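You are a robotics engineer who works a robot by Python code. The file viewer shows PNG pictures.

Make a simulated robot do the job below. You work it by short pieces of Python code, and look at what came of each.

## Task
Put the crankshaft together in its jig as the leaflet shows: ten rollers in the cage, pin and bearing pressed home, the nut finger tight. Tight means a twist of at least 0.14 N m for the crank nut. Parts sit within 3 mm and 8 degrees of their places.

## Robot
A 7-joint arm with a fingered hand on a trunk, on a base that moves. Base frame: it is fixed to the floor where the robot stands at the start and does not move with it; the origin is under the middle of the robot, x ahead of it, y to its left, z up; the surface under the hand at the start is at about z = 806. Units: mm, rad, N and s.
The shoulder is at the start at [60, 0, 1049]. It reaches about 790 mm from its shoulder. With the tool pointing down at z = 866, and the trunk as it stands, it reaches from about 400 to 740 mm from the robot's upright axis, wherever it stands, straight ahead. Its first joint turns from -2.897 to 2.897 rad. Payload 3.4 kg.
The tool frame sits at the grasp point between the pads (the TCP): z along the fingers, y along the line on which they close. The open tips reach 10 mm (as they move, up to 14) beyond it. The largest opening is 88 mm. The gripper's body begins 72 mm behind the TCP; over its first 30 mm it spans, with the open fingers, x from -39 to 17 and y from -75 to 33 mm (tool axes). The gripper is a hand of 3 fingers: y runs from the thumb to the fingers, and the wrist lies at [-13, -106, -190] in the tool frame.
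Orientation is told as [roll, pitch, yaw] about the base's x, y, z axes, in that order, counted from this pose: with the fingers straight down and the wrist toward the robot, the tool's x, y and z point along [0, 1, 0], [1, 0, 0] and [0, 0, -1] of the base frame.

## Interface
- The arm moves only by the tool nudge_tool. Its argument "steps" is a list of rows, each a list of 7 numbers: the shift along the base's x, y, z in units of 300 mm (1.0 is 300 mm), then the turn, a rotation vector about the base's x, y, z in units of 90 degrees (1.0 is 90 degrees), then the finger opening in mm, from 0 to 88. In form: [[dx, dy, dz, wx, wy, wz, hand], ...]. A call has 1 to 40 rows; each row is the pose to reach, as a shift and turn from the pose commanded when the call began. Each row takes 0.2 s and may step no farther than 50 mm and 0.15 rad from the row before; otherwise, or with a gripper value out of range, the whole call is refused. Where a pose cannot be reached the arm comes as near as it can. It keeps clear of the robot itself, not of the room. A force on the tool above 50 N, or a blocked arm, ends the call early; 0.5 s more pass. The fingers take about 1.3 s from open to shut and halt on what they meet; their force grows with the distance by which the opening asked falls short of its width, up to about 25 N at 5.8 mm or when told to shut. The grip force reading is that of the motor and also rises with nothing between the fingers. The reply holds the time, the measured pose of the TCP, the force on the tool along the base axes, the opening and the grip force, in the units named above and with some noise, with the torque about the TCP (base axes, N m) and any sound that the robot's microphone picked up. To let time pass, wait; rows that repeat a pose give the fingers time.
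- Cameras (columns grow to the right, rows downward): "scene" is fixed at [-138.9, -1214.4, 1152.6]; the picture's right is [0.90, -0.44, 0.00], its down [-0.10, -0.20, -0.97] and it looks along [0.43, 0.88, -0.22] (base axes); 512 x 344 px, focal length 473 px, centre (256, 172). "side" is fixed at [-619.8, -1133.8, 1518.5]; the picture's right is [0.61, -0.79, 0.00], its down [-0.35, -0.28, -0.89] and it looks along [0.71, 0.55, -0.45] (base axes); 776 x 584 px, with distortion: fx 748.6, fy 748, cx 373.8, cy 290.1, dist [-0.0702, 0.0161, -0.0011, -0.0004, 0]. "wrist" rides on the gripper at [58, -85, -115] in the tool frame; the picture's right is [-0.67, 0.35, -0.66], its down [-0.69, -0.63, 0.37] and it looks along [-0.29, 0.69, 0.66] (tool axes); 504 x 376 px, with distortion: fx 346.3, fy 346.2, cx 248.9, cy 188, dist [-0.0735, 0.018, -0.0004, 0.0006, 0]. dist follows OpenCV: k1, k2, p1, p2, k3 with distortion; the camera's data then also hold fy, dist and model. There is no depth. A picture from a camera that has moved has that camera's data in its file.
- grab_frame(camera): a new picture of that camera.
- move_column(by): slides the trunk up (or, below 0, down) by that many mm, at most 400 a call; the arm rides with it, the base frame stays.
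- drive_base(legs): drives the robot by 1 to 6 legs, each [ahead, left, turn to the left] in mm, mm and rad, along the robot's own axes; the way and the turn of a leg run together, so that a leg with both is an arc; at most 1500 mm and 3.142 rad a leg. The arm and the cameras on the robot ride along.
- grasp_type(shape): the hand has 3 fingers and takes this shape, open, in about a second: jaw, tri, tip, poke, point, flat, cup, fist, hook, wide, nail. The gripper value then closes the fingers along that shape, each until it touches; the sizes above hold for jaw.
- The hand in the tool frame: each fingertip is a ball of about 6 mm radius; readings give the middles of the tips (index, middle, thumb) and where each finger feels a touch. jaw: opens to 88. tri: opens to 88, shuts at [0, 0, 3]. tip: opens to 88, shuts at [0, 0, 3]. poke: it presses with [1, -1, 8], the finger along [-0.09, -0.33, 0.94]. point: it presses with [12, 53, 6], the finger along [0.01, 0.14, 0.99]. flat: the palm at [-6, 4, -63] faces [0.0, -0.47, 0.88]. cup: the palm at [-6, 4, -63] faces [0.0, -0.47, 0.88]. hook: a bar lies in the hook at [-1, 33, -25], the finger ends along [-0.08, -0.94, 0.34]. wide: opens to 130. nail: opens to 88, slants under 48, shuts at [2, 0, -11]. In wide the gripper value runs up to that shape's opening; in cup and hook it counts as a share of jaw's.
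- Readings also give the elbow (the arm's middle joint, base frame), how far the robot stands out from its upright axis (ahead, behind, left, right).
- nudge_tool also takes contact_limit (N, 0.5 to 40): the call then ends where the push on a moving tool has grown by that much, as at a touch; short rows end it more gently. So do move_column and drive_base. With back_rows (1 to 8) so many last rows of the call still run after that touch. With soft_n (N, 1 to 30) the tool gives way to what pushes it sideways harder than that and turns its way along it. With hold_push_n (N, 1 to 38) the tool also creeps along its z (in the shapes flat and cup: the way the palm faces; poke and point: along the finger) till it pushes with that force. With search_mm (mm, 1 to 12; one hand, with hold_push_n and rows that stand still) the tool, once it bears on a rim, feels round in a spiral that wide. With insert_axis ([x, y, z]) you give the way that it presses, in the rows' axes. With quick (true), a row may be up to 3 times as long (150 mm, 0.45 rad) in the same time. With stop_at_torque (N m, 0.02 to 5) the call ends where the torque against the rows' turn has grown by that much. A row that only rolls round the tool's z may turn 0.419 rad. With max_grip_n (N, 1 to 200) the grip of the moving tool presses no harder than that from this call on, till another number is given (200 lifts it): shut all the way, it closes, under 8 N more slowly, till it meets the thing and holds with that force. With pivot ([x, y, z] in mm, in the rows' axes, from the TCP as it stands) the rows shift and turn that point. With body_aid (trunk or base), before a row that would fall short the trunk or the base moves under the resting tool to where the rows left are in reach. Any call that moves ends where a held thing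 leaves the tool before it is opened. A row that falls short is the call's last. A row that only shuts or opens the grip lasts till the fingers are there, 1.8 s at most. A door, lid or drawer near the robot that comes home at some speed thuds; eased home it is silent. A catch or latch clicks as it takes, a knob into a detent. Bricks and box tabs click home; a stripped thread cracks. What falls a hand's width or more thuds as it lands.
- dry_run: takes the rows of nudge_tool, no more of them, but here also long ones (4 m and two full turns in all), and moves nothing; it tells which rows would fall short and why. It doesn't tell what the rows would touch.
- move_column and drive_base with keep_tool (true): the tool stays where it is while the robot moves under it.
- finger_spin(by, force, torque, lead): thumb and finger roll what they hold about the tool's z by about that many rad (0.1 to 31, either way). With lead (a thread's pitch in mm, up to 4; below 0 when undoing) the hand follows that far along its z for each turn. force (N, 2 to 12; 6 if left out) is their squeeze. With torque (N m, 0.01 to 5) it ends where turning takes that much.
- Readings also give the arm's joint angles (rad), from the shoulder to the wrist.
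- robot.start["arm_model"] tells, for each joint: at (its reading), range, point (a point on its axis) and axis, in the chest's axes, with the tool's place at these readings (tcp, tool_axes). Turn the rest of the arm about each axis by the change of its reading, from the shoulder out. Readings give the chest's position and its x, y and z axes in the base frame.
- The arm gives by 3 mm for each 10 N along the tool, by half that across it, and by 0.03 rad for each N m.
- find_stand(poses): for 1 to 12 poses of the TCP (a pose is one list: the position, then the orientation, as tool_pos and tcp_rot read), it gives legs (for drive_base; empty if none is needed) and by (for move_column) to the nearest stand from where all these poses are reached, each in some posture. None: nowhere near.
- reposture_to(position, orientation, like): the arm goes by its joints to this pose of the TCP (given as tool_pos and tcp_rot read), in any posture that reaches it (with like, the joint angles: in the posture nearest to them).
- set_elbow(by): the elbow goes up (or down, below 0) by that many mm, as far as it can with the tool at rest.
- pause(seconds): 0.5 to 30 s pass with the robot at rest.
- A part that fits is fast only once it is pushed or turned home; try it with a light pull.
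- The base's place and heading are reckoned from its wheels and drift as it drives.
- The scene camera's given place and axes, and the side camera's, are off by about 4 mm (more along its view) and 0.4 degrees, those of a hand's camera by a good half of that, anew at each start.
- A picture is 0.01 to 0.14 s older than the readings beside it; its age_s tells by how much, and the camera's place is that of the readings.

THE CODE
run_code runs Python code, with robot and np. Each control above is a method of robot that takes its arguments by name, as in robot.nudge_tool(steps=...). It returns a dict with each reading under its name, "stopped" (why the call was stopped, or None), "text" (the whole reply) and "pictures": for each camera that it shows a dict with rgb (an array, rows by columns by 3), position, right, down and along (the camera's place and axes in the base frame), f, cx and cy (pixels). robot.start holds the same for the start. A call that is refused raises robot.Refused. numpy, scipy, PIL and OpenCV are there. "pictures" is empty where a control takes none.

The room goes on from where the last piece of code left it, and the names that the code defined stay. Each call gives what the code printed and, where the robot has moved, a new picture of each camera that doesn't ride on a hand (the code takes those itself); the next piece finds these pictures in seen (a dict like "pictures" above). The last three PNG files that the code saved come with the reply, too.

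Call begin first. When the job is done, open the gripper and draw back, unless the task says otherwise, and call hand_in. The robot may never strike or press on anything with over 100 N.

Request:
begin()

```text
The code runs in /workdir/runs/start0.
clock: 0.0
tool_pos: [492.4, -119.7, 1092.0]
tcp_rot: [0.0, 0.001, -0.001]
ft_force: [-0.4, -0.5, 0.2]
ft_torque: [-0.01, 0.02, -0.02]
finger_gap: 87.6
grip_force: 0.1
shape: jaw
fingertips: [[4.9, 48.8, 2.4], [-8.8, 50.6, 3.1], [-0.2, -49.7, 1.3]]
joint angles: [0.257, 0.031, -0.134, 1.737, 0.332, 0.792, -0.552]
elbow: [97.3, -13.7, 1307.8]
trunk travel left (down, up): [-522.0, 68.0]
robot x, y, heading: [-0.0, 1.0, 0.001]
stands out: [557.0, 245.0, 237.0, 237.0]
chest position: [-0.2, -0.3, 1048.2]
chest axes: [[1.0, 0.0, 0.0004], [0.0, 1.0, -0.0003], [-0.0004, 0.0003, 1.0]]
at 0 s; pictures: scene, side
```

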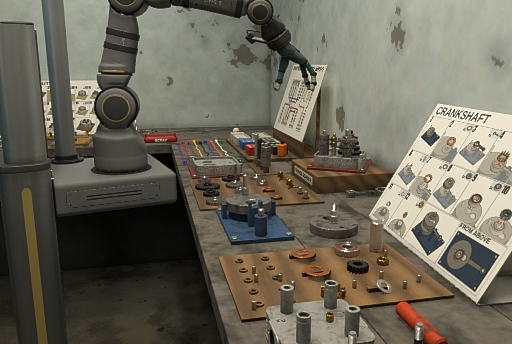

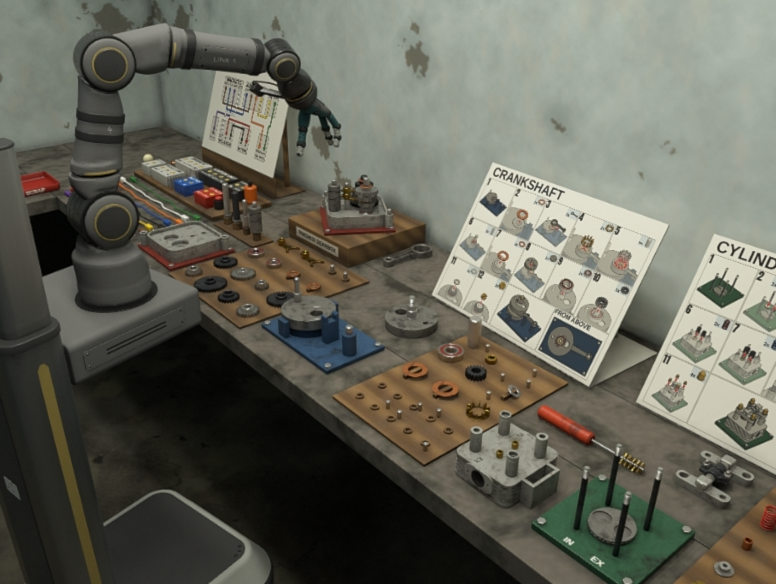

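```python
import numpy as np, cv2
from PIL import Image
print({k:v for k,v in robot.start.items() if k not in('pictures','text')})
r=robot.grab_frame(camera='wrist')
print(r['text'])
p=r['pictures']['wrist']
print({k:v for k,v in p.items() if k!='rgb'})
Image.fromarray(p['rgb']).resize((1008,752),Image.LANCZOS).save('w.png')
s=robot.start['pictures']['side']
print({k:v for k,v in s.items() if k!='rgb'})
Image.fromarray(s['rgb'][150:400,420:680]).resize((1300,1250),Image.LANCZOS).save('a.png')
Image.fromarray(s['rgb'][230:480,250:580]).resize((1320,1000),Image.LANCZOS).save('b.png')
```

```text
{'stopped': None, 'clock': 0.0, 'tool_pos': [492.4, -119.7, 1092.0], 'tcp_rot': [0.0, 0.001, -0.001], 'ft_force': [-0.4, -0.5, 0.2], 'ft_torque': [-0.01, 0.02, -0.02], 'finger_gap': 87.6, 'grip_force': 0.1, 'shape': 'jaw', 'fingertips': [[4.9, 48.8, 2.4], [-8.8, 50.6, 3.1], [-0.2, -49.7, 1.3]], 'joint angles': [0.257, 0.031, -0.134, 1.737, 0.332, 0.792, -0.552], 'elbow': [97.3, -13.7, 1307.8], 'trunk travel left (down, up)': [-522.0, 68.0], 'robot x, y, heading': [-0.0, 1.0, 0.001], 'stands out': [557.0, 245.0, 237.0, 237.0], 'chest position': [-0.2, -0.3, 1048.2], 'chest axes': [[1.0, 0.0, 0.0004], [0.0, 1.0, -0.0003], [-0.0004, 0.0003, 1.0]], 'arm_model': {'at': [0.25639, 0.03089, -0.13404, 1.73678, 0.33091, 0.7929, -0.55135], 'range': [[-2.86234, 2.86234], [-1.46608, 2.05949], [-2.56563, 2.56563], [0.03491, 2.56563], [-2.86234, 2.86234], [-2.00713, 2.00713], [-3.00197, 3.00197]], 'point': [[60.4, -0.3, -153.2], [60.4, -0.4, 0.3], [62.8, -1.0, 78.4], [100.0, -15.5, 259.5], [196.3, -55.1, 273.6], [387.8, -134.0, 232.3], [429.9, -134.1, 176.3]], 'axis': [[-0.0004, 0.0003, -1.0], [0.2535, 0.9673, 0.0002], [0.0302, -0.0082, 0.9995], [0.3804, 0.9248, -0.004], [0.9066, -0.3738, -0.1958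], [0.4191, 0.8516, 0.3148], [0.6012, -0.0005, -0.7991]], 'slides': [False, False, False, False, False, False, False], 'tcp': [493.6, -121.4, 42.4], 'tool_axes': [[0.0007, 1.0, -0.0001], [1.0, -0.0007, -0.0007], [-0.0007, -0.0001, -1.0]]}}
taken
{'position': array([ 406.7,  -62.2, 1205.3]), 'right': array([ 0.347 , -0.6707,  0.6555]), 'down': array([-0.6301, -0.6844, -0.3667]), 'along': array([ 0.6946, -0.2858, -0.6601]), 'f': 346.3, 'cx': 248.9, 'cy': 188.0, 'fy': 346.2, 'dist': array([-0.0735,  0.018 , -0.0004,  0.0006,  0.    ]), 'model': 'radial', 'age_s': 0.088}
{'position': array([ -619.8, -1133.8,  1518.5]), 'right': array([ 0.6132, -0.79  ,  0.    ]), 'down': array([-0.3544, -0.2751, -0.8937]), 'along': array([ 0.706 ,  0.548 , -0.4486]), 'f': 748.6, 'cx': 373.8, 'cy': 290.1, 'fy': 748.0, 'dist': array([-0.0702,  0.0161, -0.0011, -0.0004,  0.    ]), 'model': 'radial', 'age_s': 0.103}
at 0 s; pictures: w.png, a.png, b.png
```

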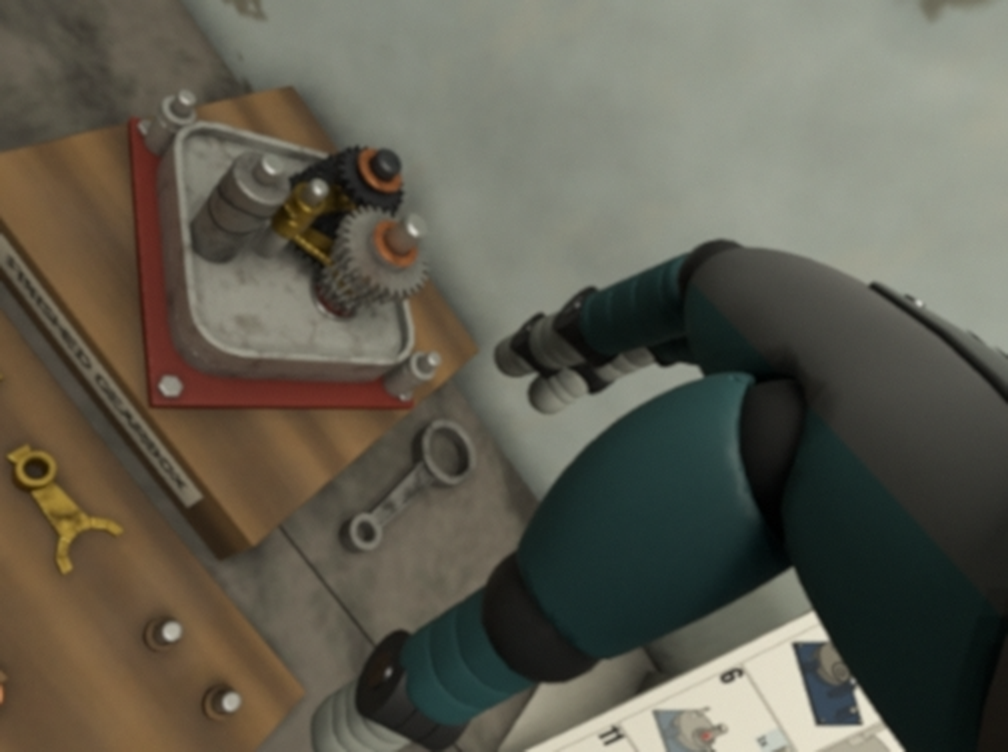

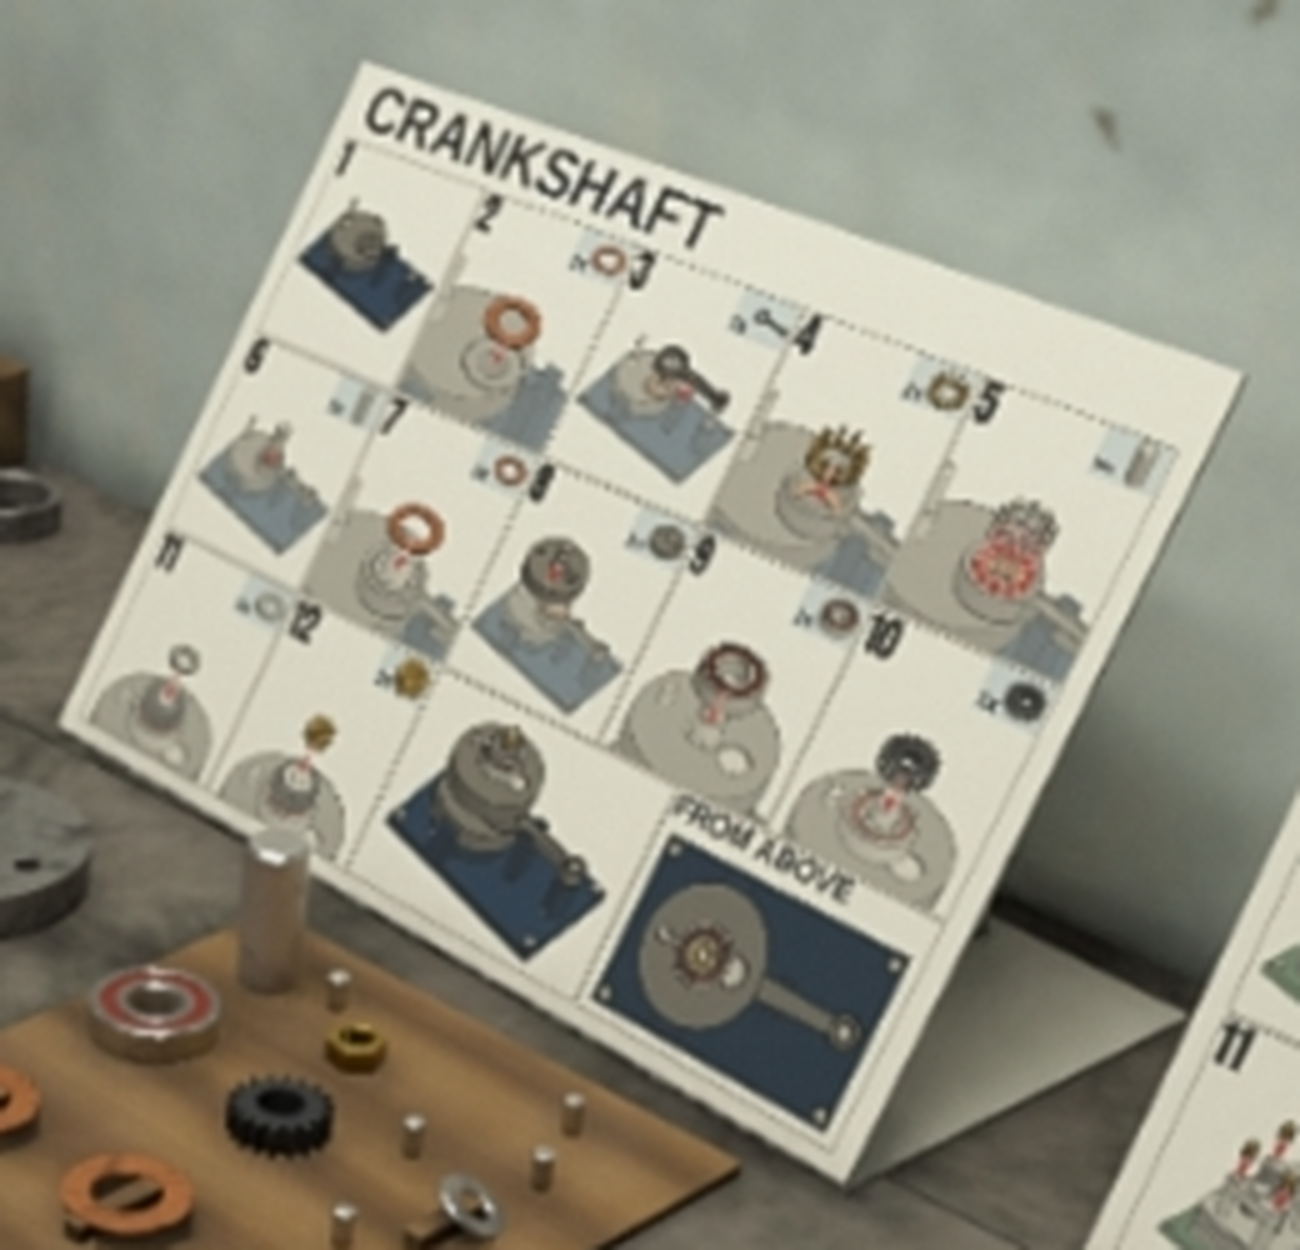

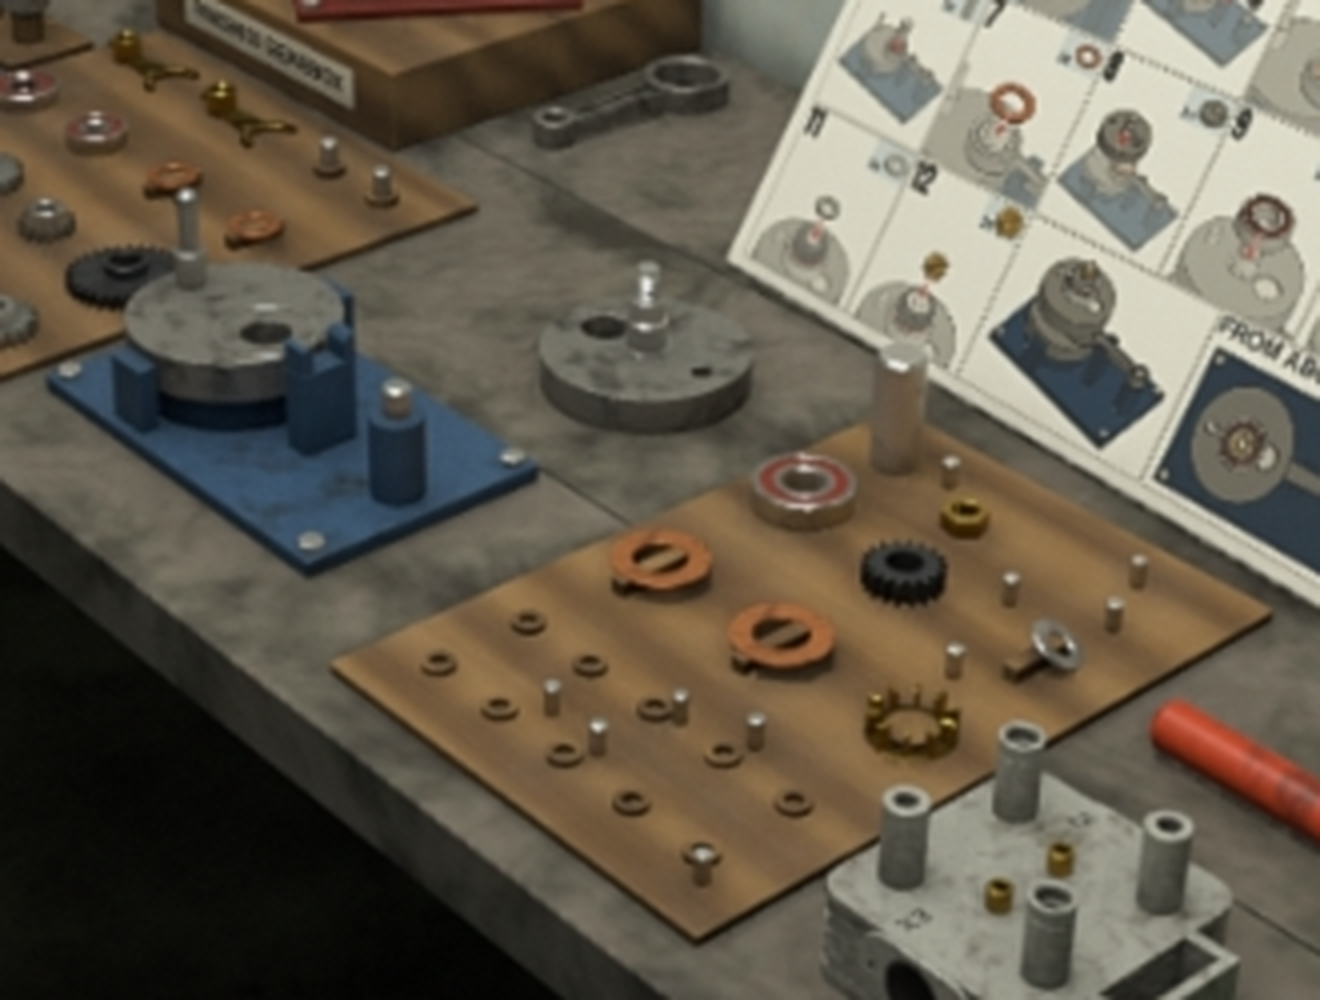

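```python
src = r'''
import numpy as np, cv2
from PIL import Image, ImageDraw
from scipy.spatial.transform import Rotation as Rot
def camR(p): return np.array([p['right'],p['down'],p['along']],float)
def camK(p): return np.array([[p['f'],0,p['cx']],[0,p.get('fy',p['f']),p['cy']],[0,0,1.]])
def camD(p): return np.array(p.get('dist',np.zeros(5)),float)
def ray(p,u,v):
    x=cv2.undistortPointsIter(np.array([[[u,v]]],float),camK(p),camD(p),None,None,(3,50,1e-9))[0,0]
    d=camR(p).T@np.array([x[0],x[1],1.]); return d/np.linalg.norm(d)
def bp(p,u,v,z):
    d=ray(p,u,v); o=np.array(p['position'],float); return o+d*(z-o[2])/d[2]
def proj(p,X):
    X=np.atleast_2d(np.array(X,float)); c=(X-np.array(p['position']))@camR(p).T
    x=c[:,0]/c[:,2]; y=c[:,1]/c[:,2]; k1,k2,p1,p2,k3=camD(p); r2=x*x+y*y
    f=1+k1*r2+k2*r2**2+k3*r2**3
    xd=x*f+2*p1*x*y+p2*(r2+2*x*x); yd=y*f+p1*(r2+2*y*y)+2*p2*x*y
    K=camK(p); return np.stack([K[0,0]*xd+K[0,2],K[1,1]*yd+K[1,2]],1)
def tri(obs):
    A=np.zeros((3,3)); b=np.zeros(3)
    for p,u,v in obs:
        d=ray(p,u,v); M=np.eye(3)-np.outer(d,d); A+=M; b+=M@np.array(p['position'])
    X=np.linalg.solve(A,b)
    return X,[np.round(proj(p,X)[0]-[u,v],1) for p,u,v in obs]
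R0=np.array([[0,1,0],[1,0,0],[0,0,-1.]]).T
def rpy2R(rpy): return Rot.from_euler('xyz',rpy).as_matrix()@R0
def R2rpy(R): return Rot.from_matrix(R@R0.T).as_euler('xyz')
def crop(p,u0,v0,u1,v1,s,name):
    im=Image.fromarray(p['rgb'][v0:v1,u0:u1]).resize((int((u1-u0)*s),int((v1-v0)*s)),Image.BICUBIC); im.save(name); return im
'''
open('h1.py','w').write(src); exec(src)
s=robot.start['pictures']['side']; sc=robot.start['pictures']['scene']
def B(x,y): return (250+x/4-0.375,230+y/4-0.375)
for n,(x,y),z in [('jig corner',(310,570),806),('jig c2',(537,475),806),('jig c3',(48,385),806),('web1',(235,315),846),('web2',(645,345),822),('rod big',(688,75),816),('rod small',(555,115),816),('board1',(333,665),808),('board2',(697,938),808),('board3',(1272,612),808),('pin',(897,465),809),('cage',(912,735),812),('leaf L',(728,262),806)]:
    print(n,bp(s,*B(x,y),z).round(0))
print(bp(s,590,386,806))
print(tri([(s,*B(187,195)),(sc,245,176)]))
print(tri([(s,*B(648,268)),(sc,334,205)]))
print(tri([(s,493,163),(sc,438,103)]))
print(tri([(s,432,295),(sc,368,216)]))
print(tri([(s,590,386),(sc,477,304)]))
```

```text
jig corner [ 200. -395.  806.]
jig c2 [ 324. -425.  806.]
jig c3 [ 246. -187.  806.]
web1 [ 300. -261.  846.]
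web2 [ 432. -408.  822.]
rod big [ 728. -230.  816.]
rod small [ 634. -203.  816.]
board1 [ 149. -452.  808.]
board2 [  98. -669.  808.]
board3 [ 423. -743.  808.]
pin [ 429. -553.  809.]
cage [ 248. -669.  812.]
leaf L [ 557. -374.  806.]
[ 439.37727629 -776.9742075   806.        ]
(array([ 315.49796629, -218.47903249,  890.8234765 ]), [array([-0.1,  0.2]), array([ 0.1, -0.1])])
(array([ 449.56014653, -395.91320074,  851.0785644 ]), [array([-0.5,  0.9]), array([ 0.6, -0.8])])
(array([ 716.04530328, -410.53189184, 1061.8913412 ]), [array([ 0.5, -0.5]), array([-0.4,  0.4])])
(array([ 569.13991016, -366.3988667 ,  798.57730103]), [array([-0.1,  0.3]), array([ 0.2, -0.2])])
(array([ 448.18658667, -773.48953283,  798.16474067]), [array([-0.4,  0.8]), array([ 0.6, -0.9])])
at 0 s; pictures: none, as the robot has not moved
```

```python
for uv in [(203,328),(300,401),(400,476),(520,568)]: print(bp(s,*uv,802).round(0))
for i in range(5):
    r=robot.pause(seconds=0.5); w=robot.grab_frame(camera='wrist')
    print(r['tool_pos'],r['tcp_rot'],r['ft_force'],w['pictures']['wrist']['position'],w['pictures']['wrist']['along'])
print(r['text']); print(w.keys())
print(robot.find_stand(poses=[[680,-216,815,0,0,-0.3],[300,-261,860,0,0,-0.3]])['text'])
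print(robot.find_stand(poses=[[680,-216,815,0,0,-0.3],[300,-261,860,0,0,-0.3],[400,-690,815,0,0,-0.3],[130,-650,815,0,0,-0.8]])['text'])
```

```text
[174. -97. 802.]
[ 111. -413.  802.]
[  62. -652.  802.]
[  13. -871.  802.]
[492.4, -119.7, 1092.0] [0.0, 0.001, -0.001] [-0.7, 0.6, -0.2] [ 406.7  -62.2 1205.3] [ 0.6946 -0.2858 -0.6602]
[492.4, -119.7, 1092.0] [0.0, 0.001, -0.001] [0.2, -0.6, 0.3] [ 406.7  -62.2 1205.3] [ 0.6946 -0.2858 -0.6602]
[492.4, -119.7, 1092.1] [0.0, 0.001, -0.001] [0.2, 0.2, 0.8] [ 406.7  -62.2 1205.3] [ 0.6946 -0.2858 -0.6602]
[492.4, -119.7, 1092.0] [0.0, 0.001, -0.001] [0.1, 0.8, 0.1] [ 406.7  -62.2 1205.3] [ 0.6946 -0.2858 -0.6602]
[492.4, -119.7, 1092.0] [0.0, 0.001, -0.001] [0.5, -0.4, -0.1] [ 406.7  -62.2 1205.3] [ 0.6946 -0.2858 -0.6602]
clock: 2.5
tool_pos: [492.4, -119.7, 1092.0]
tcp_rot: [0.0, 0.001, -0.001]
ft_force: [0.5, -0.4, -0.1]
mean force: [0.09, -0.1, 0.2]
ft_torque: [-0.02, 0.0, -0.02]
finger_gap: 87.6
grip_force: 0.1
shape: jaw
fingertips: [[4.9, 48.8, 2.4], [-8.8, 50.6, 3.1], [-0.2, -49.7, 1.3]]
joint angles: [0.257, 0.031, -0.134, 1.737, 0.332, 0.792, -0.552]
elbow: [97.3, -13.7, 1307.8]
trunk travel left (down, up): [-522.0, 68.0]
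robot x, y, heading: [-0.0, 1.0, 0.001]
stands out: [557.0, 245.0, 237.0, 237.0]
chest position: [-0.2, -0.3, 1048.2]
chest axes: [[1.0, 0.0, 0.0004], [0.0, 1.0, -0.0003], [-0.0004, 0.0003, 1.0]]
dict_keys(['stopped', 'text', 'taken', 'pictures'])
legs: [[150.0, 0.0, 0.0]]
by: -200.0
legs: [[150.0, -300.0, 0.0], [0.0, 0.0, -0.262]]
by: -300.0
at 3 s; pictures: scene, side
```

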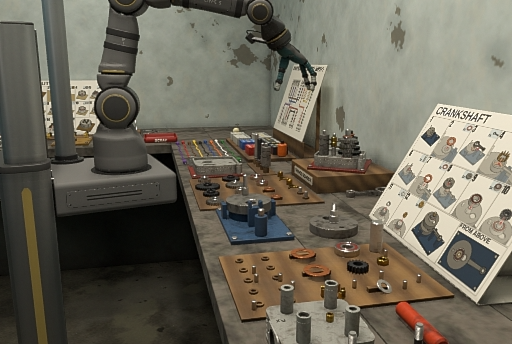

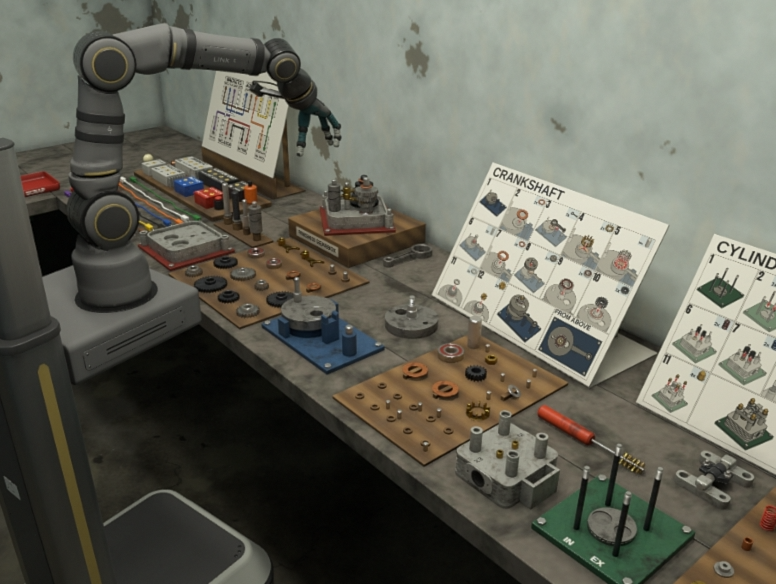

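```python
src2 = r'''
class S: pass
st=S(); st.r=None; st.grip=88
def upd(r):
    st.r=r; st.p=np.array(r['tool_pos'],float); st.R=rpy2R(r['tcp_rot']); return r
def brief(r=None):
    r=r or st.r
    print('t',r['clock'],'pos',r['tool_pos'],'rot',r['tcp_rot'],'F',r.get('mean force',r['ft_force']),'T',r['ft_torque'],'gap',r['finger_gap'],'gf',r['grip_force'],'stop:',r['stopped'])
    known=('clock','tool_pos','tcp_rot','ft_force','mean force','ft_torque','finger_gap','grip_force','shape','fingertips','joint angles','elbow','trunk travel','robot x','stands out','chest ')
    ex=[l for l in r['text'].split('\n') if not l.startswith(known)]
    if ex: print('   ',' | '.join(ex))
def mkrows(dp,rv,g,step=40,astep=0.12,hold=0):
    dp=np.array(dp,float); rv=np.array(rv,float)
    n=max(1,int(np.ceil(np.linalg.norm(dp)/step)),int(np.ceil(np.linalg.norm(rv)/astep)))
    rows=[list(dp*(i/n)/300)+list(rv*(i/n)/(np.pi/2))+[g] for i in range(1,n+1)]
    return rows+[rows[-1]]*hold
def rel(dp=(0,0,0),rv=(0,0,0),g=None,step=40,astep=0.12,hold=0,**kw):
    if g is not None: st.grip=g
    rows=mkrows(dp,rv,st.grip,step,astep,hold)
    assert len(rows)<=40,len(rows)
    return upd(robot.nudge_tool(steps=[[float(x) for x in r] for r in rows],**kw))
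def go(p=None,R=None,g=None,step=40,astep=0.12,hold=0,fix=0,**kw):
    p=st.p.copy() if p is None else np.array(p,float)
    R=st.R.copy() if R is None else (rpy2R(R) if np.ndim(R)==1 else R)
    r=rel(p-st.p,Rot.from_matrix(R@st.R.T).as_rotvec(),g,step,astep,hold,**kw)
    for i in range(fix):
        if r['stopped']: break
        e=p-st.p; er=Rot.from_matrix(R@st.R.T).as_rotvec()
        if np.linalg.norm(e)<0.2 and np.linalg.norm(er)<0.003: break
        if np.linalg.norm(e)>8: print('far off',e); break
        r=rel(e,er,None,step,astep,0,**kw)
    return r
def dry(p=None,R=None):
    p=st.p.copy() if p is None else np.array(p,float)
    R=st.R.copy() if R is None else (rpy2R(R) if np.ndim(R)==1 else R)
    rows=mkrows(p-st.p,Rot.from_matrix(R@st.R.T).as_rotvec(),st.grip)
    return robot.dry_run(steps=[[float(x) for x in r] for r in rows])['text']
def snap(cam='wrist',n=1):
    ps=[robot.grab_frame(camera=cam)['pictures'][cam] for i in range(n)]
    p=dict(ps[-1]); p['rgb']=np.clip(np.mean([q['rgb'].astype(float) for q in ps],0)+0.5,0,255).astype(np.uint8)
    p['tp']=st.p.copy(); p['tR']=st.R.copy(); p['tips']=st.r.get('fingertips'); return p
def show(p,name='w.png',s=2):
    h,w=p['rgb'].shape[:2]; Image.fromarray(p['rgb']).resize((int(w*s),int(h*s)),Image.BICUBIC).save(name)
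def rect(p,o,eu,ev,W,H,s):
    uu,vv=np.meshgrid((np.arange(int(W*s))+.5)/s,(np.arange(int(H*s))+.5)/s)
    X=np.array(o,float)+uu.reshape(-1,1)*np.array(eu,float)+vv.reshape(-1,1)*np.array(ev,float)
    q=proj(p,X); c=(X-np.array(p['position']))@camR(p).T
    q[(c[:,2]<=0)|(np.hypot(c[:,0],c[:,1])>1.3*c[:,2])]=-10
    q=q.astype(np.float32).reshape(uu.shape+(2,))
    return cv2.remap(p['rgb'],q[...,0],q[...,1],cv2.INTER_CUBIC)
def top(p,c,half,s,name=None,grid=10):
    # top view: picture up = +x, picture left = +y
    im=Image.fromarray(rect(p,[c[0]+half,c[1]+half,c[2]],[0,-1,0],[-1,0,0],2*half,2*half,s)); d=ImageDraw.Draw(im)
    if grid:
        for x in np.arange(np.ceil((c[0]-half)/grid)*grid,c[0]+half,grid):
            v=(c[0]+half-x)*s; d.line([0,v,8,v],fill=(255,255,0)); d.text((10,v-5),'%d'%x,fill=(255,255,0))
            for y in np.arange(np.ceil((c[1]-half)/grid)*grid,c[1]+half,grid):
                u=(c[1]+half-y)*s; d.ellipse([u-1,v-1,u+1,v+1],fill=(0,255,255))
        for y in np.arange(np.ceil((c[1]-half)/grid)*grid,c[1]+half,grid):
            u=(c[1]+half-y)*s; d.line([u,0,u,8],fill=(255,255,0)); d.text((u-10,10),'%d'%y,fill=(255,255,0))
    if name: im.save(name)
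    return im
'''
open('h2.py','w').write(src2); exec(src2)
upd(robot.pause(seconds=0.5))
print(dry([400,-520,1040],[0,0,-0.3]))
go([400,-480,1060],[0,0,-0.5]); brief()
p=snap(n=3); show(p)
```

```text
would fall short: row 11 (row 11: the arm is stretched; short by 11.0 mm and 0.0 rad; the last pose is in reach with the trunk moved by 50.0 mm; with body_aid the robot looks for a place from which the rows are in reach)
fingertips at the last pose, as now bent (base frame): [[449.0, -531.0, 1038.0], [446.0, -545.0, 1037.0], [353.0, -507.0, 1039.0]]
t 5.7 pos [403.3, -481.1, 1058.8] rot [0.003, -0.003, -0.493] F [0.5, 0.1, -1.0] T [0.0, 0.05, 0.0] gap 87.7 gf 0.1 stop: None
    joints allow a turn about the tool's z of: [1.396, -0.349]
at 6 s; pictures: scene, side, w.png
```

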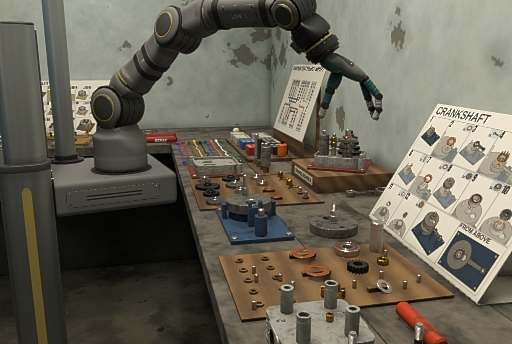

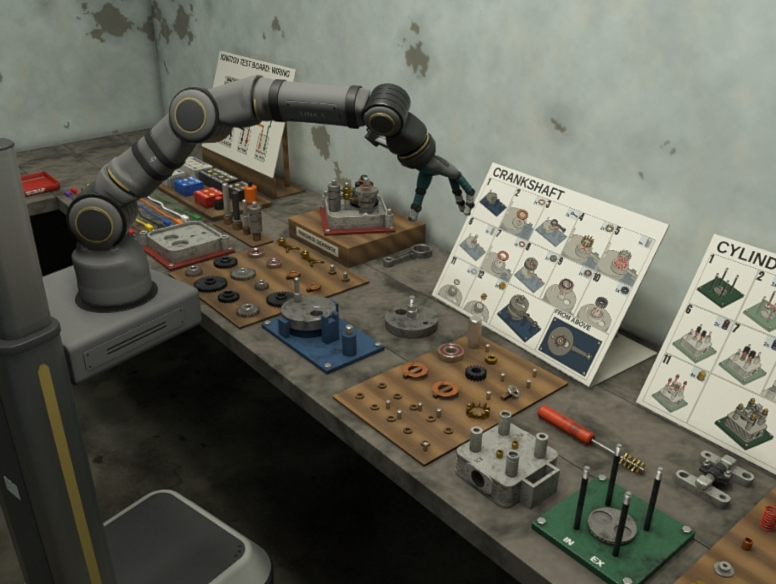

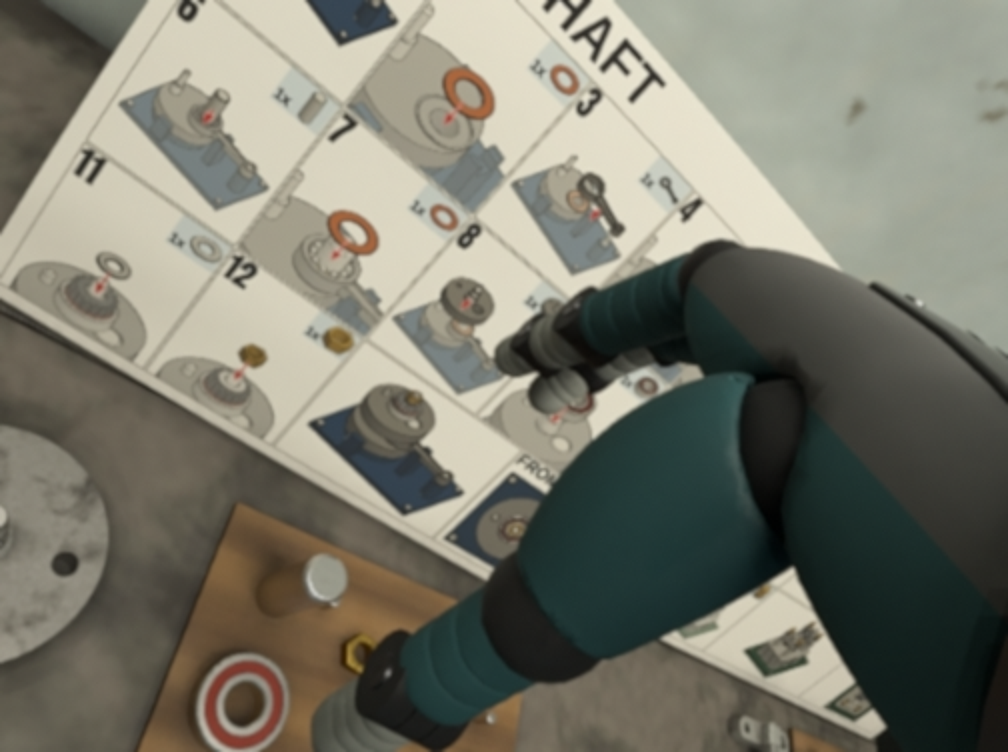

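```python
e=np.array([-0.285,-0.958,0]); up=np.array([147,-44,262.]); up/=np.linalg.norm(up)
TL=np.array([716,-410,1062.])
Image.fromarray(rect(p,TL-10*e+10*up,e,-up,450,330,3)).save('a.png')
pics={'leaf1':p}
print(dry([420,-300,1020],[0,0,-0.5]))
go([420,-300,1020],[0,0,-0.5]); brief()
p=snap(n=3); show(p); pics['o1']=p
```

```text
every row is in reach
fingertips at the last pose, as now bent (base frame): [[463.0, -320.0, 1019.0], [457.0, -332.0, 1018.0], [374.0, -276.0, 1020.0]]
t 7.4 pos [418.6, -299.8, 1022.2] rot [0.0, 0.0, -0.503] F [-0.6, -0.2, 0.6] T [0.02, -0.06, 0.01] gap 87.7 gf 0.1 stop: None
    joints allow a turn about the tool's z of: [0.175, -1.92]
at 7 s; pictures: scene, side, a.png, w.png
```

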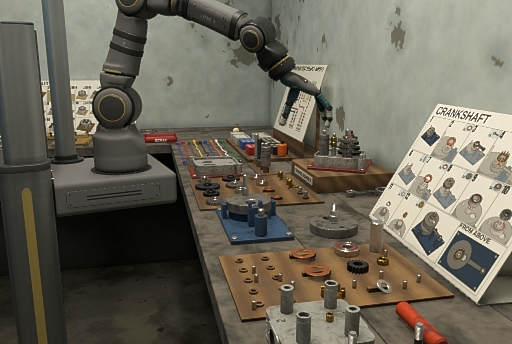

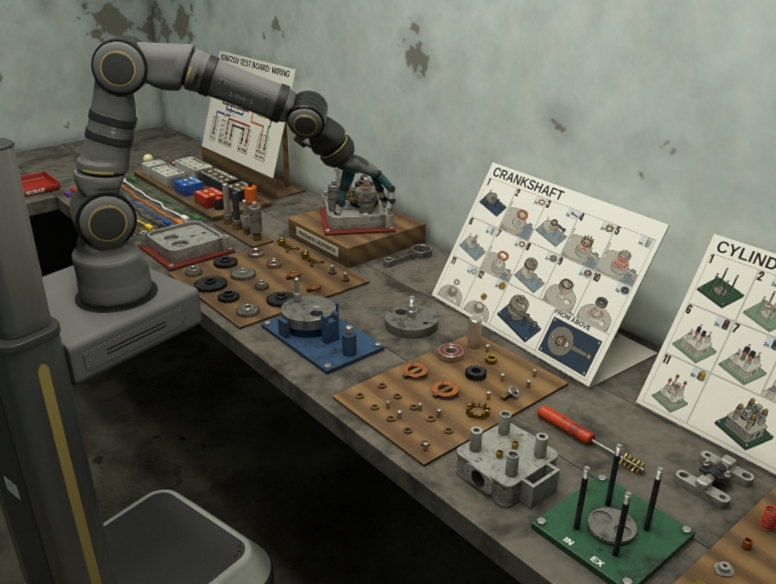

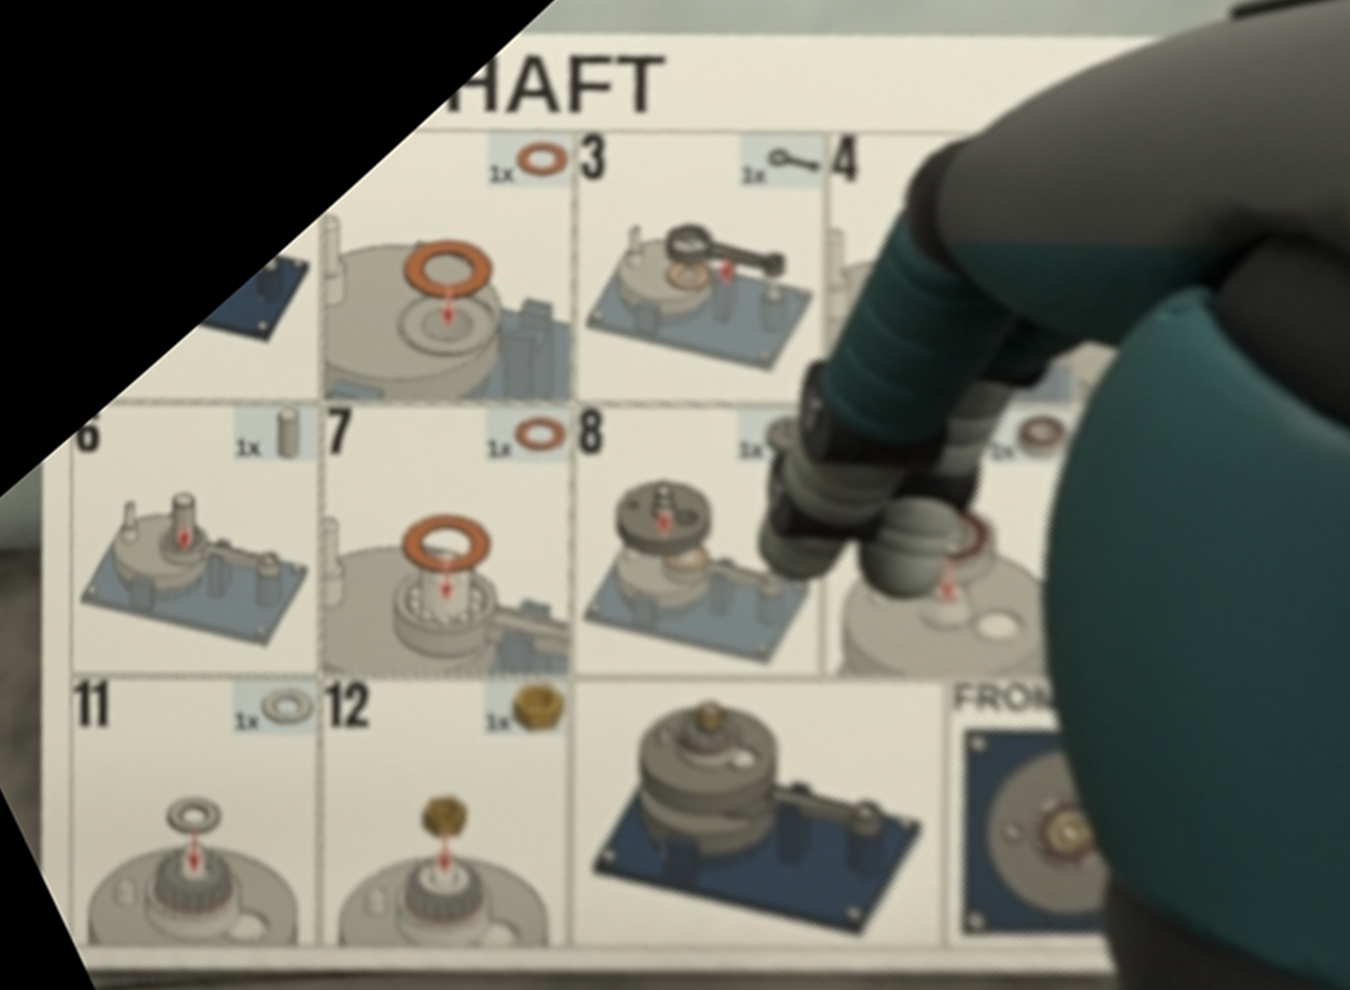

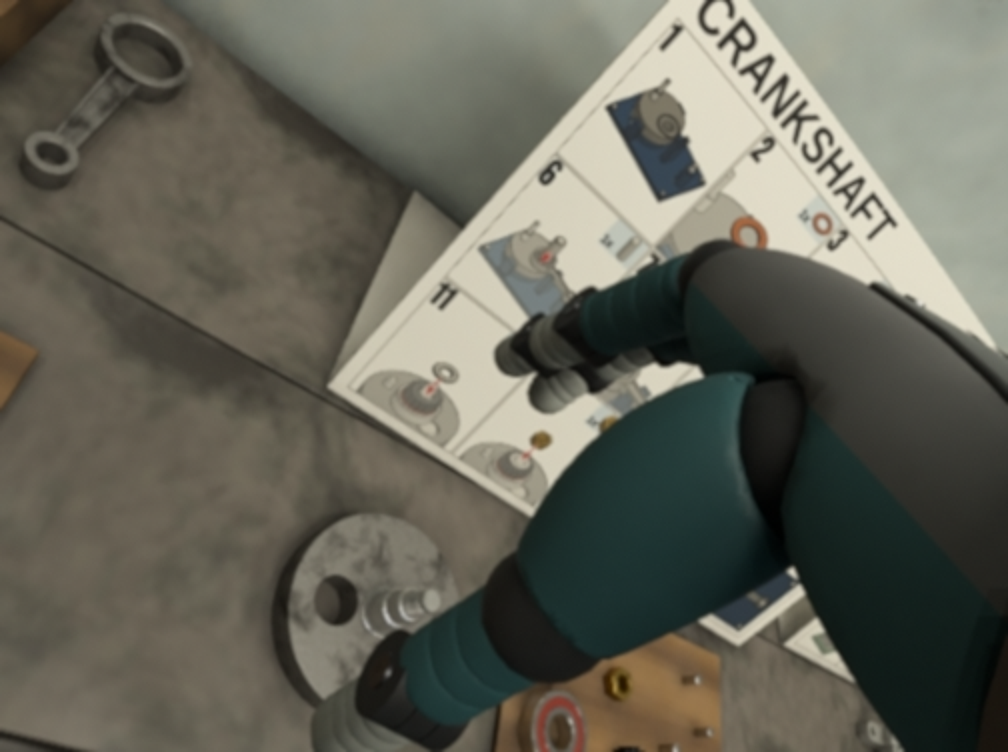

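```python
go([450,-150,1060],[0,0,-0.3]); brief()
upd(robot.drive_base(legs=[[-200,-320,0]])); print(st.r['text'])
p=snap(n=3); show(p); pics['o2']=p
```

```text
t 8.9 pos [449.3, -148.1, 1057.8] rot [-0.006, 0.004, -0.301] F [0.9, 0.7, -0.1] T [0.02, -0.03, -0.02] gap 87.7 gf 0.0 stop: None
    joints allow a turn about the tool's z of: [2.443, -2.269]
clock: 11.3
tool_pos: [258.2, -465.3, 1059.0]
tcp_rot: [-0.003, 0.004, -0.301]
ft_force: [0.7, 0.0, -0.1]
ft_torque: [-0.01, -0.01, -0.02]
finger_gap: 87.7
grip_force: 0.0
shape: jaw
fingertips: [[4.9, 48.8, 2.4], [-8.8, 50.6, 3.1], [-0.2, -49.7, 1.3]]
joint angles: [0.215, -0.101, -0.201, 1.984, 0.084, 0.621, -0.173]
elbow: [-125.1, -326.8, 1310.5]
trunk travel left (down, up): [-522.0, 68.0]
robot x, y, heading: [-190.2, -315.0, 0.004]
stands out: [510.0, 245.0, 248.0, 248.0]
chest position: [-192.2, -317.0, 1049.8]
chest axes: [[1.0, 0.0008, 0.0003], [-0.0008, 1.0, -0.0008], [-0.0003, 0.0008, 1.0]]
at 11 s; pictures: scene, side, w.png
```

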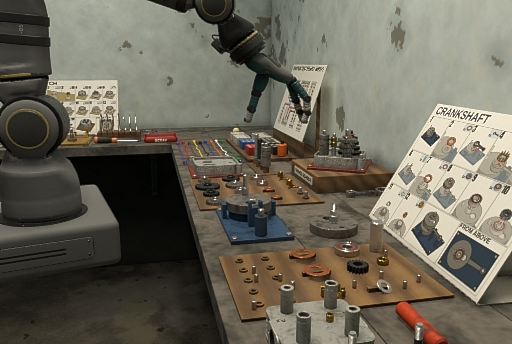

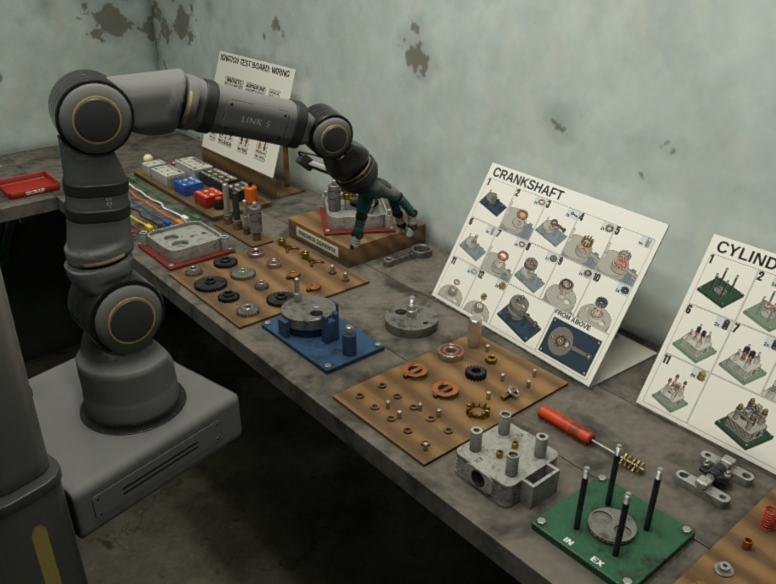

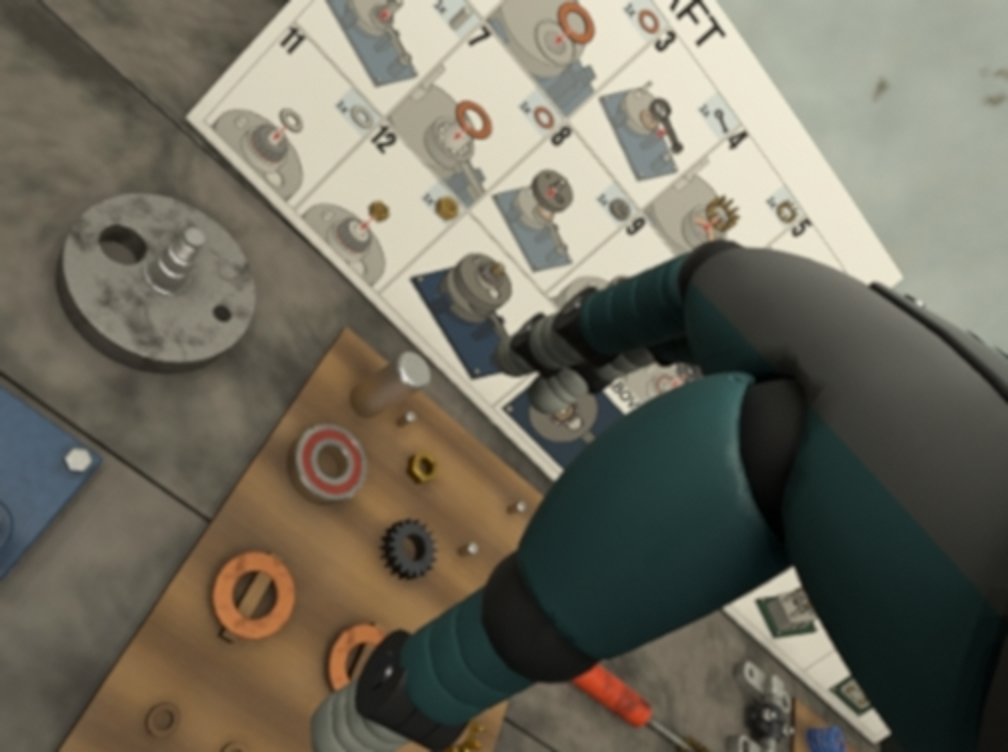

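```python
print(dry([390,-720,1030],[0,0,-0.55]))
go([390,-720,1030],[0,0,-0.55]); brief()
p=snap(n=4); show(p); pics['leaf2']=p
Image.fromarray(rect(p,TL+150*e+10*up,e,-up,300,330,3.5)).save('a.png')
```

```text
would fall short: row 8 (row 8: the arm is stretched; short by 7.0 mm and 0.0 rad; the last pose is in reach with the trunk moved by 50.0 mm; with body_aid the robot looks for a place from which the rows are in reach)
fingertips at the last pose, as now bent (base frame): [[434.0, -743.0, 1027.0], [428.0, -755.0, 1026.0], [347.0, -695.0, 1028.0]]
t 13.7 pos [384.9, -716.6, 1027.9] rot [-0.006, 0.0, -0.547] F [0.7, -0.1, -0.5] T [0.0, -0.01, -0.01] gap 87.7 gf 0.1 stop: None
    out of reach, approached as far as the arm can: row 8 (row 8: the arm is stretched; short by 5.0 mm and 0.0 rad) | joints allow a turn about the tool's z of: [0.349, 0.0]
at 14 s; pictures: scene, side, w.png, a.png
```

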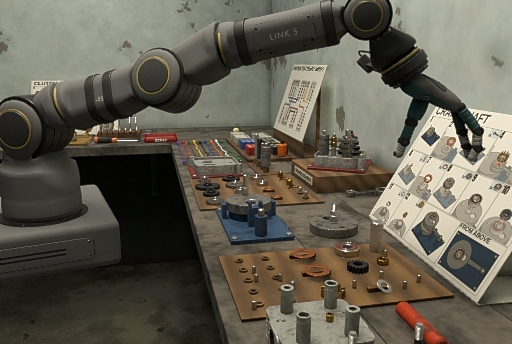

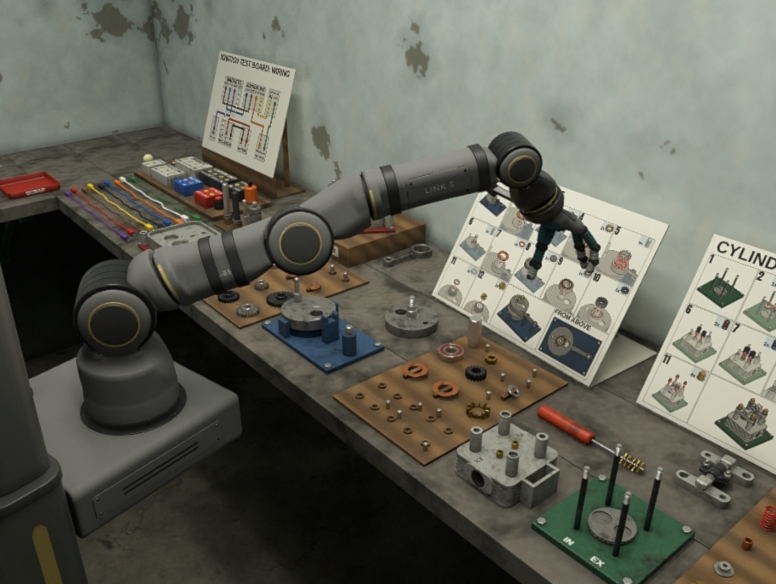

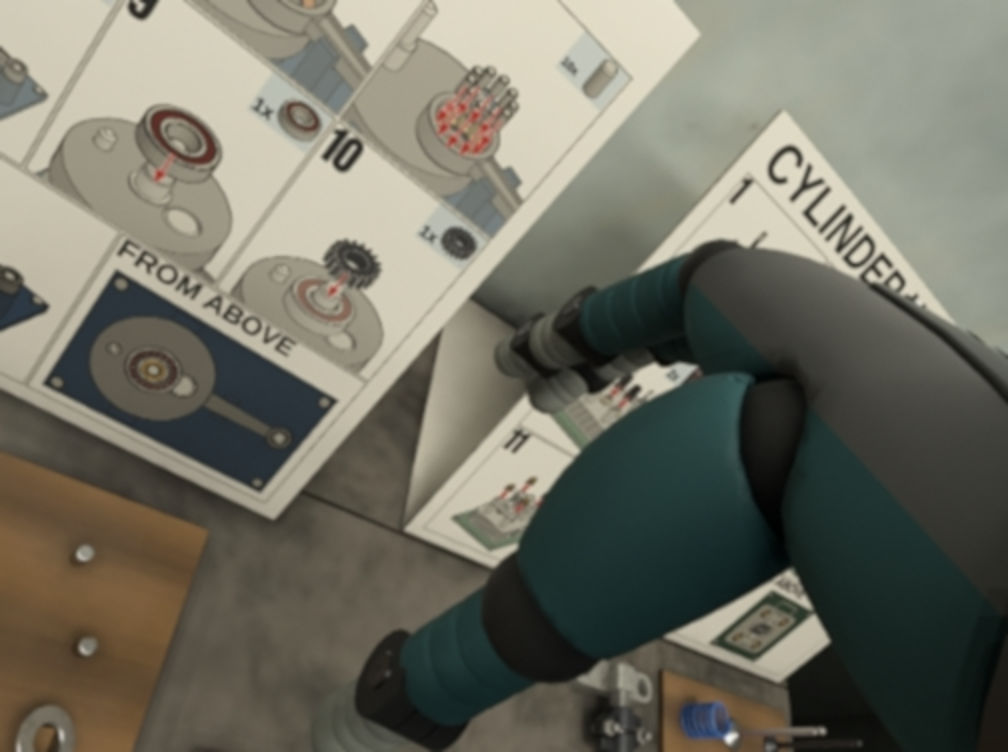

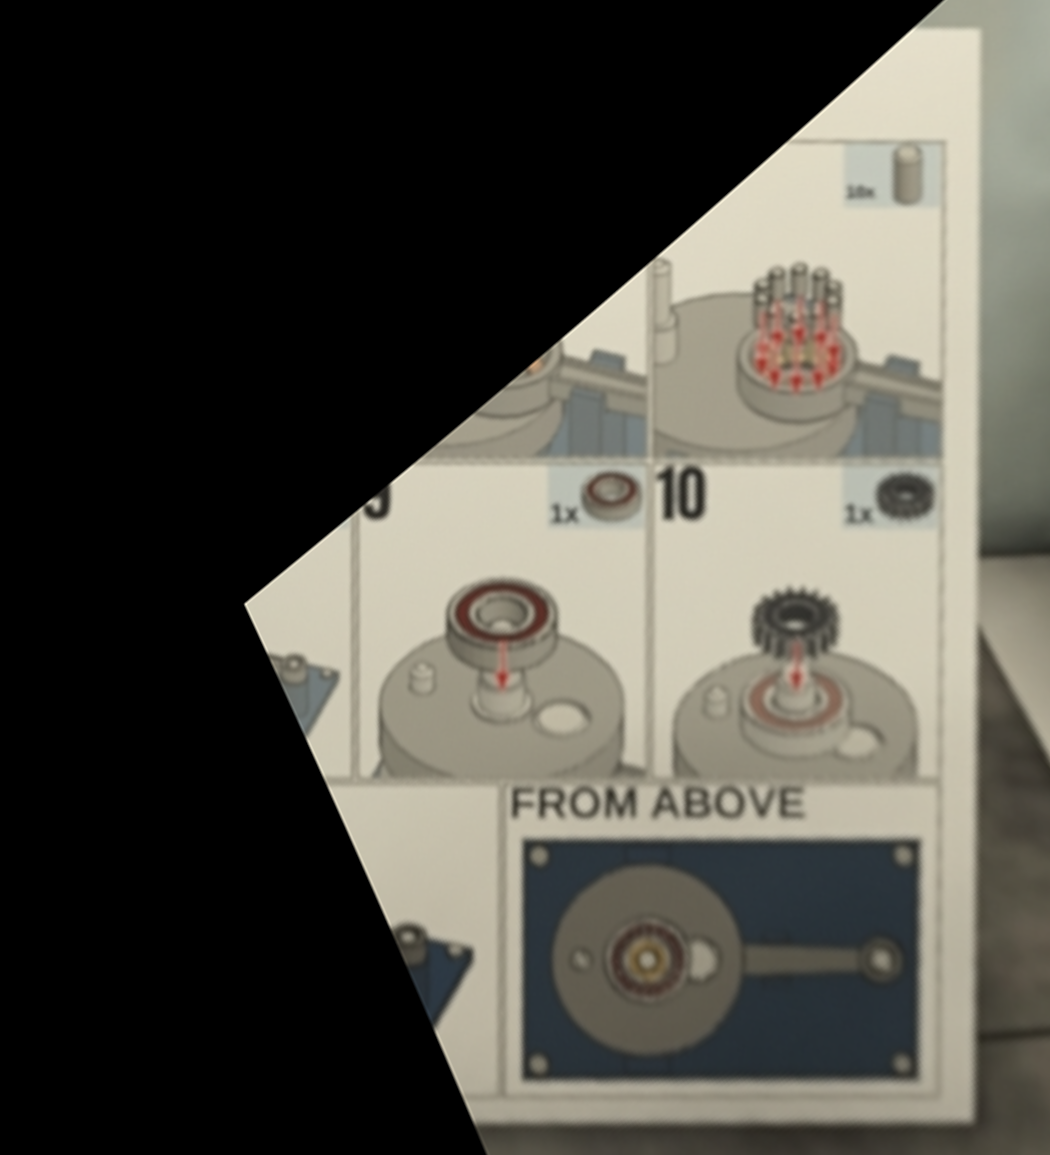

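```python
go([410,-640,1050],[0,-0.2,-0.55]); brief()
p=snap(n=4); pics['leaf3']=p
Image.fromarray(rect(p,TL+130*e+10*up,e,-up,300,200,4)).save('a.png')
go([230,-720,980],[0,0.15,-0.4]); brief()
p=snap(n=4); show(p); pics['b1']=p
top(p,[280,-600,806],200,3,'b.png',grid=50)
```

```text
t 15.2 pos [410.8, -637.7, 1051.8] rot [0.008, -0.202, -0.549] F [0.1, -0.4, -0.8] T [0.02, -0.04, -0.04] gap 87.7 gf 0.0 stop: None
    joints allow a turn about the tool's z of: [1.047, -0.873]
t 17.1 pos [232.4, -722.6, 978.1] rot [0.0, 0.152, -0.401] F [0.0, 0.2, -0.2] T [0.01, 0.0, 0.02] gap 87.7 gf 0.2 stop: None
    joints allow a turn about the tool's z of: [1.92, -0.698]
at 17 s; pictures: scene, side, a.png, w.png, b.png
```

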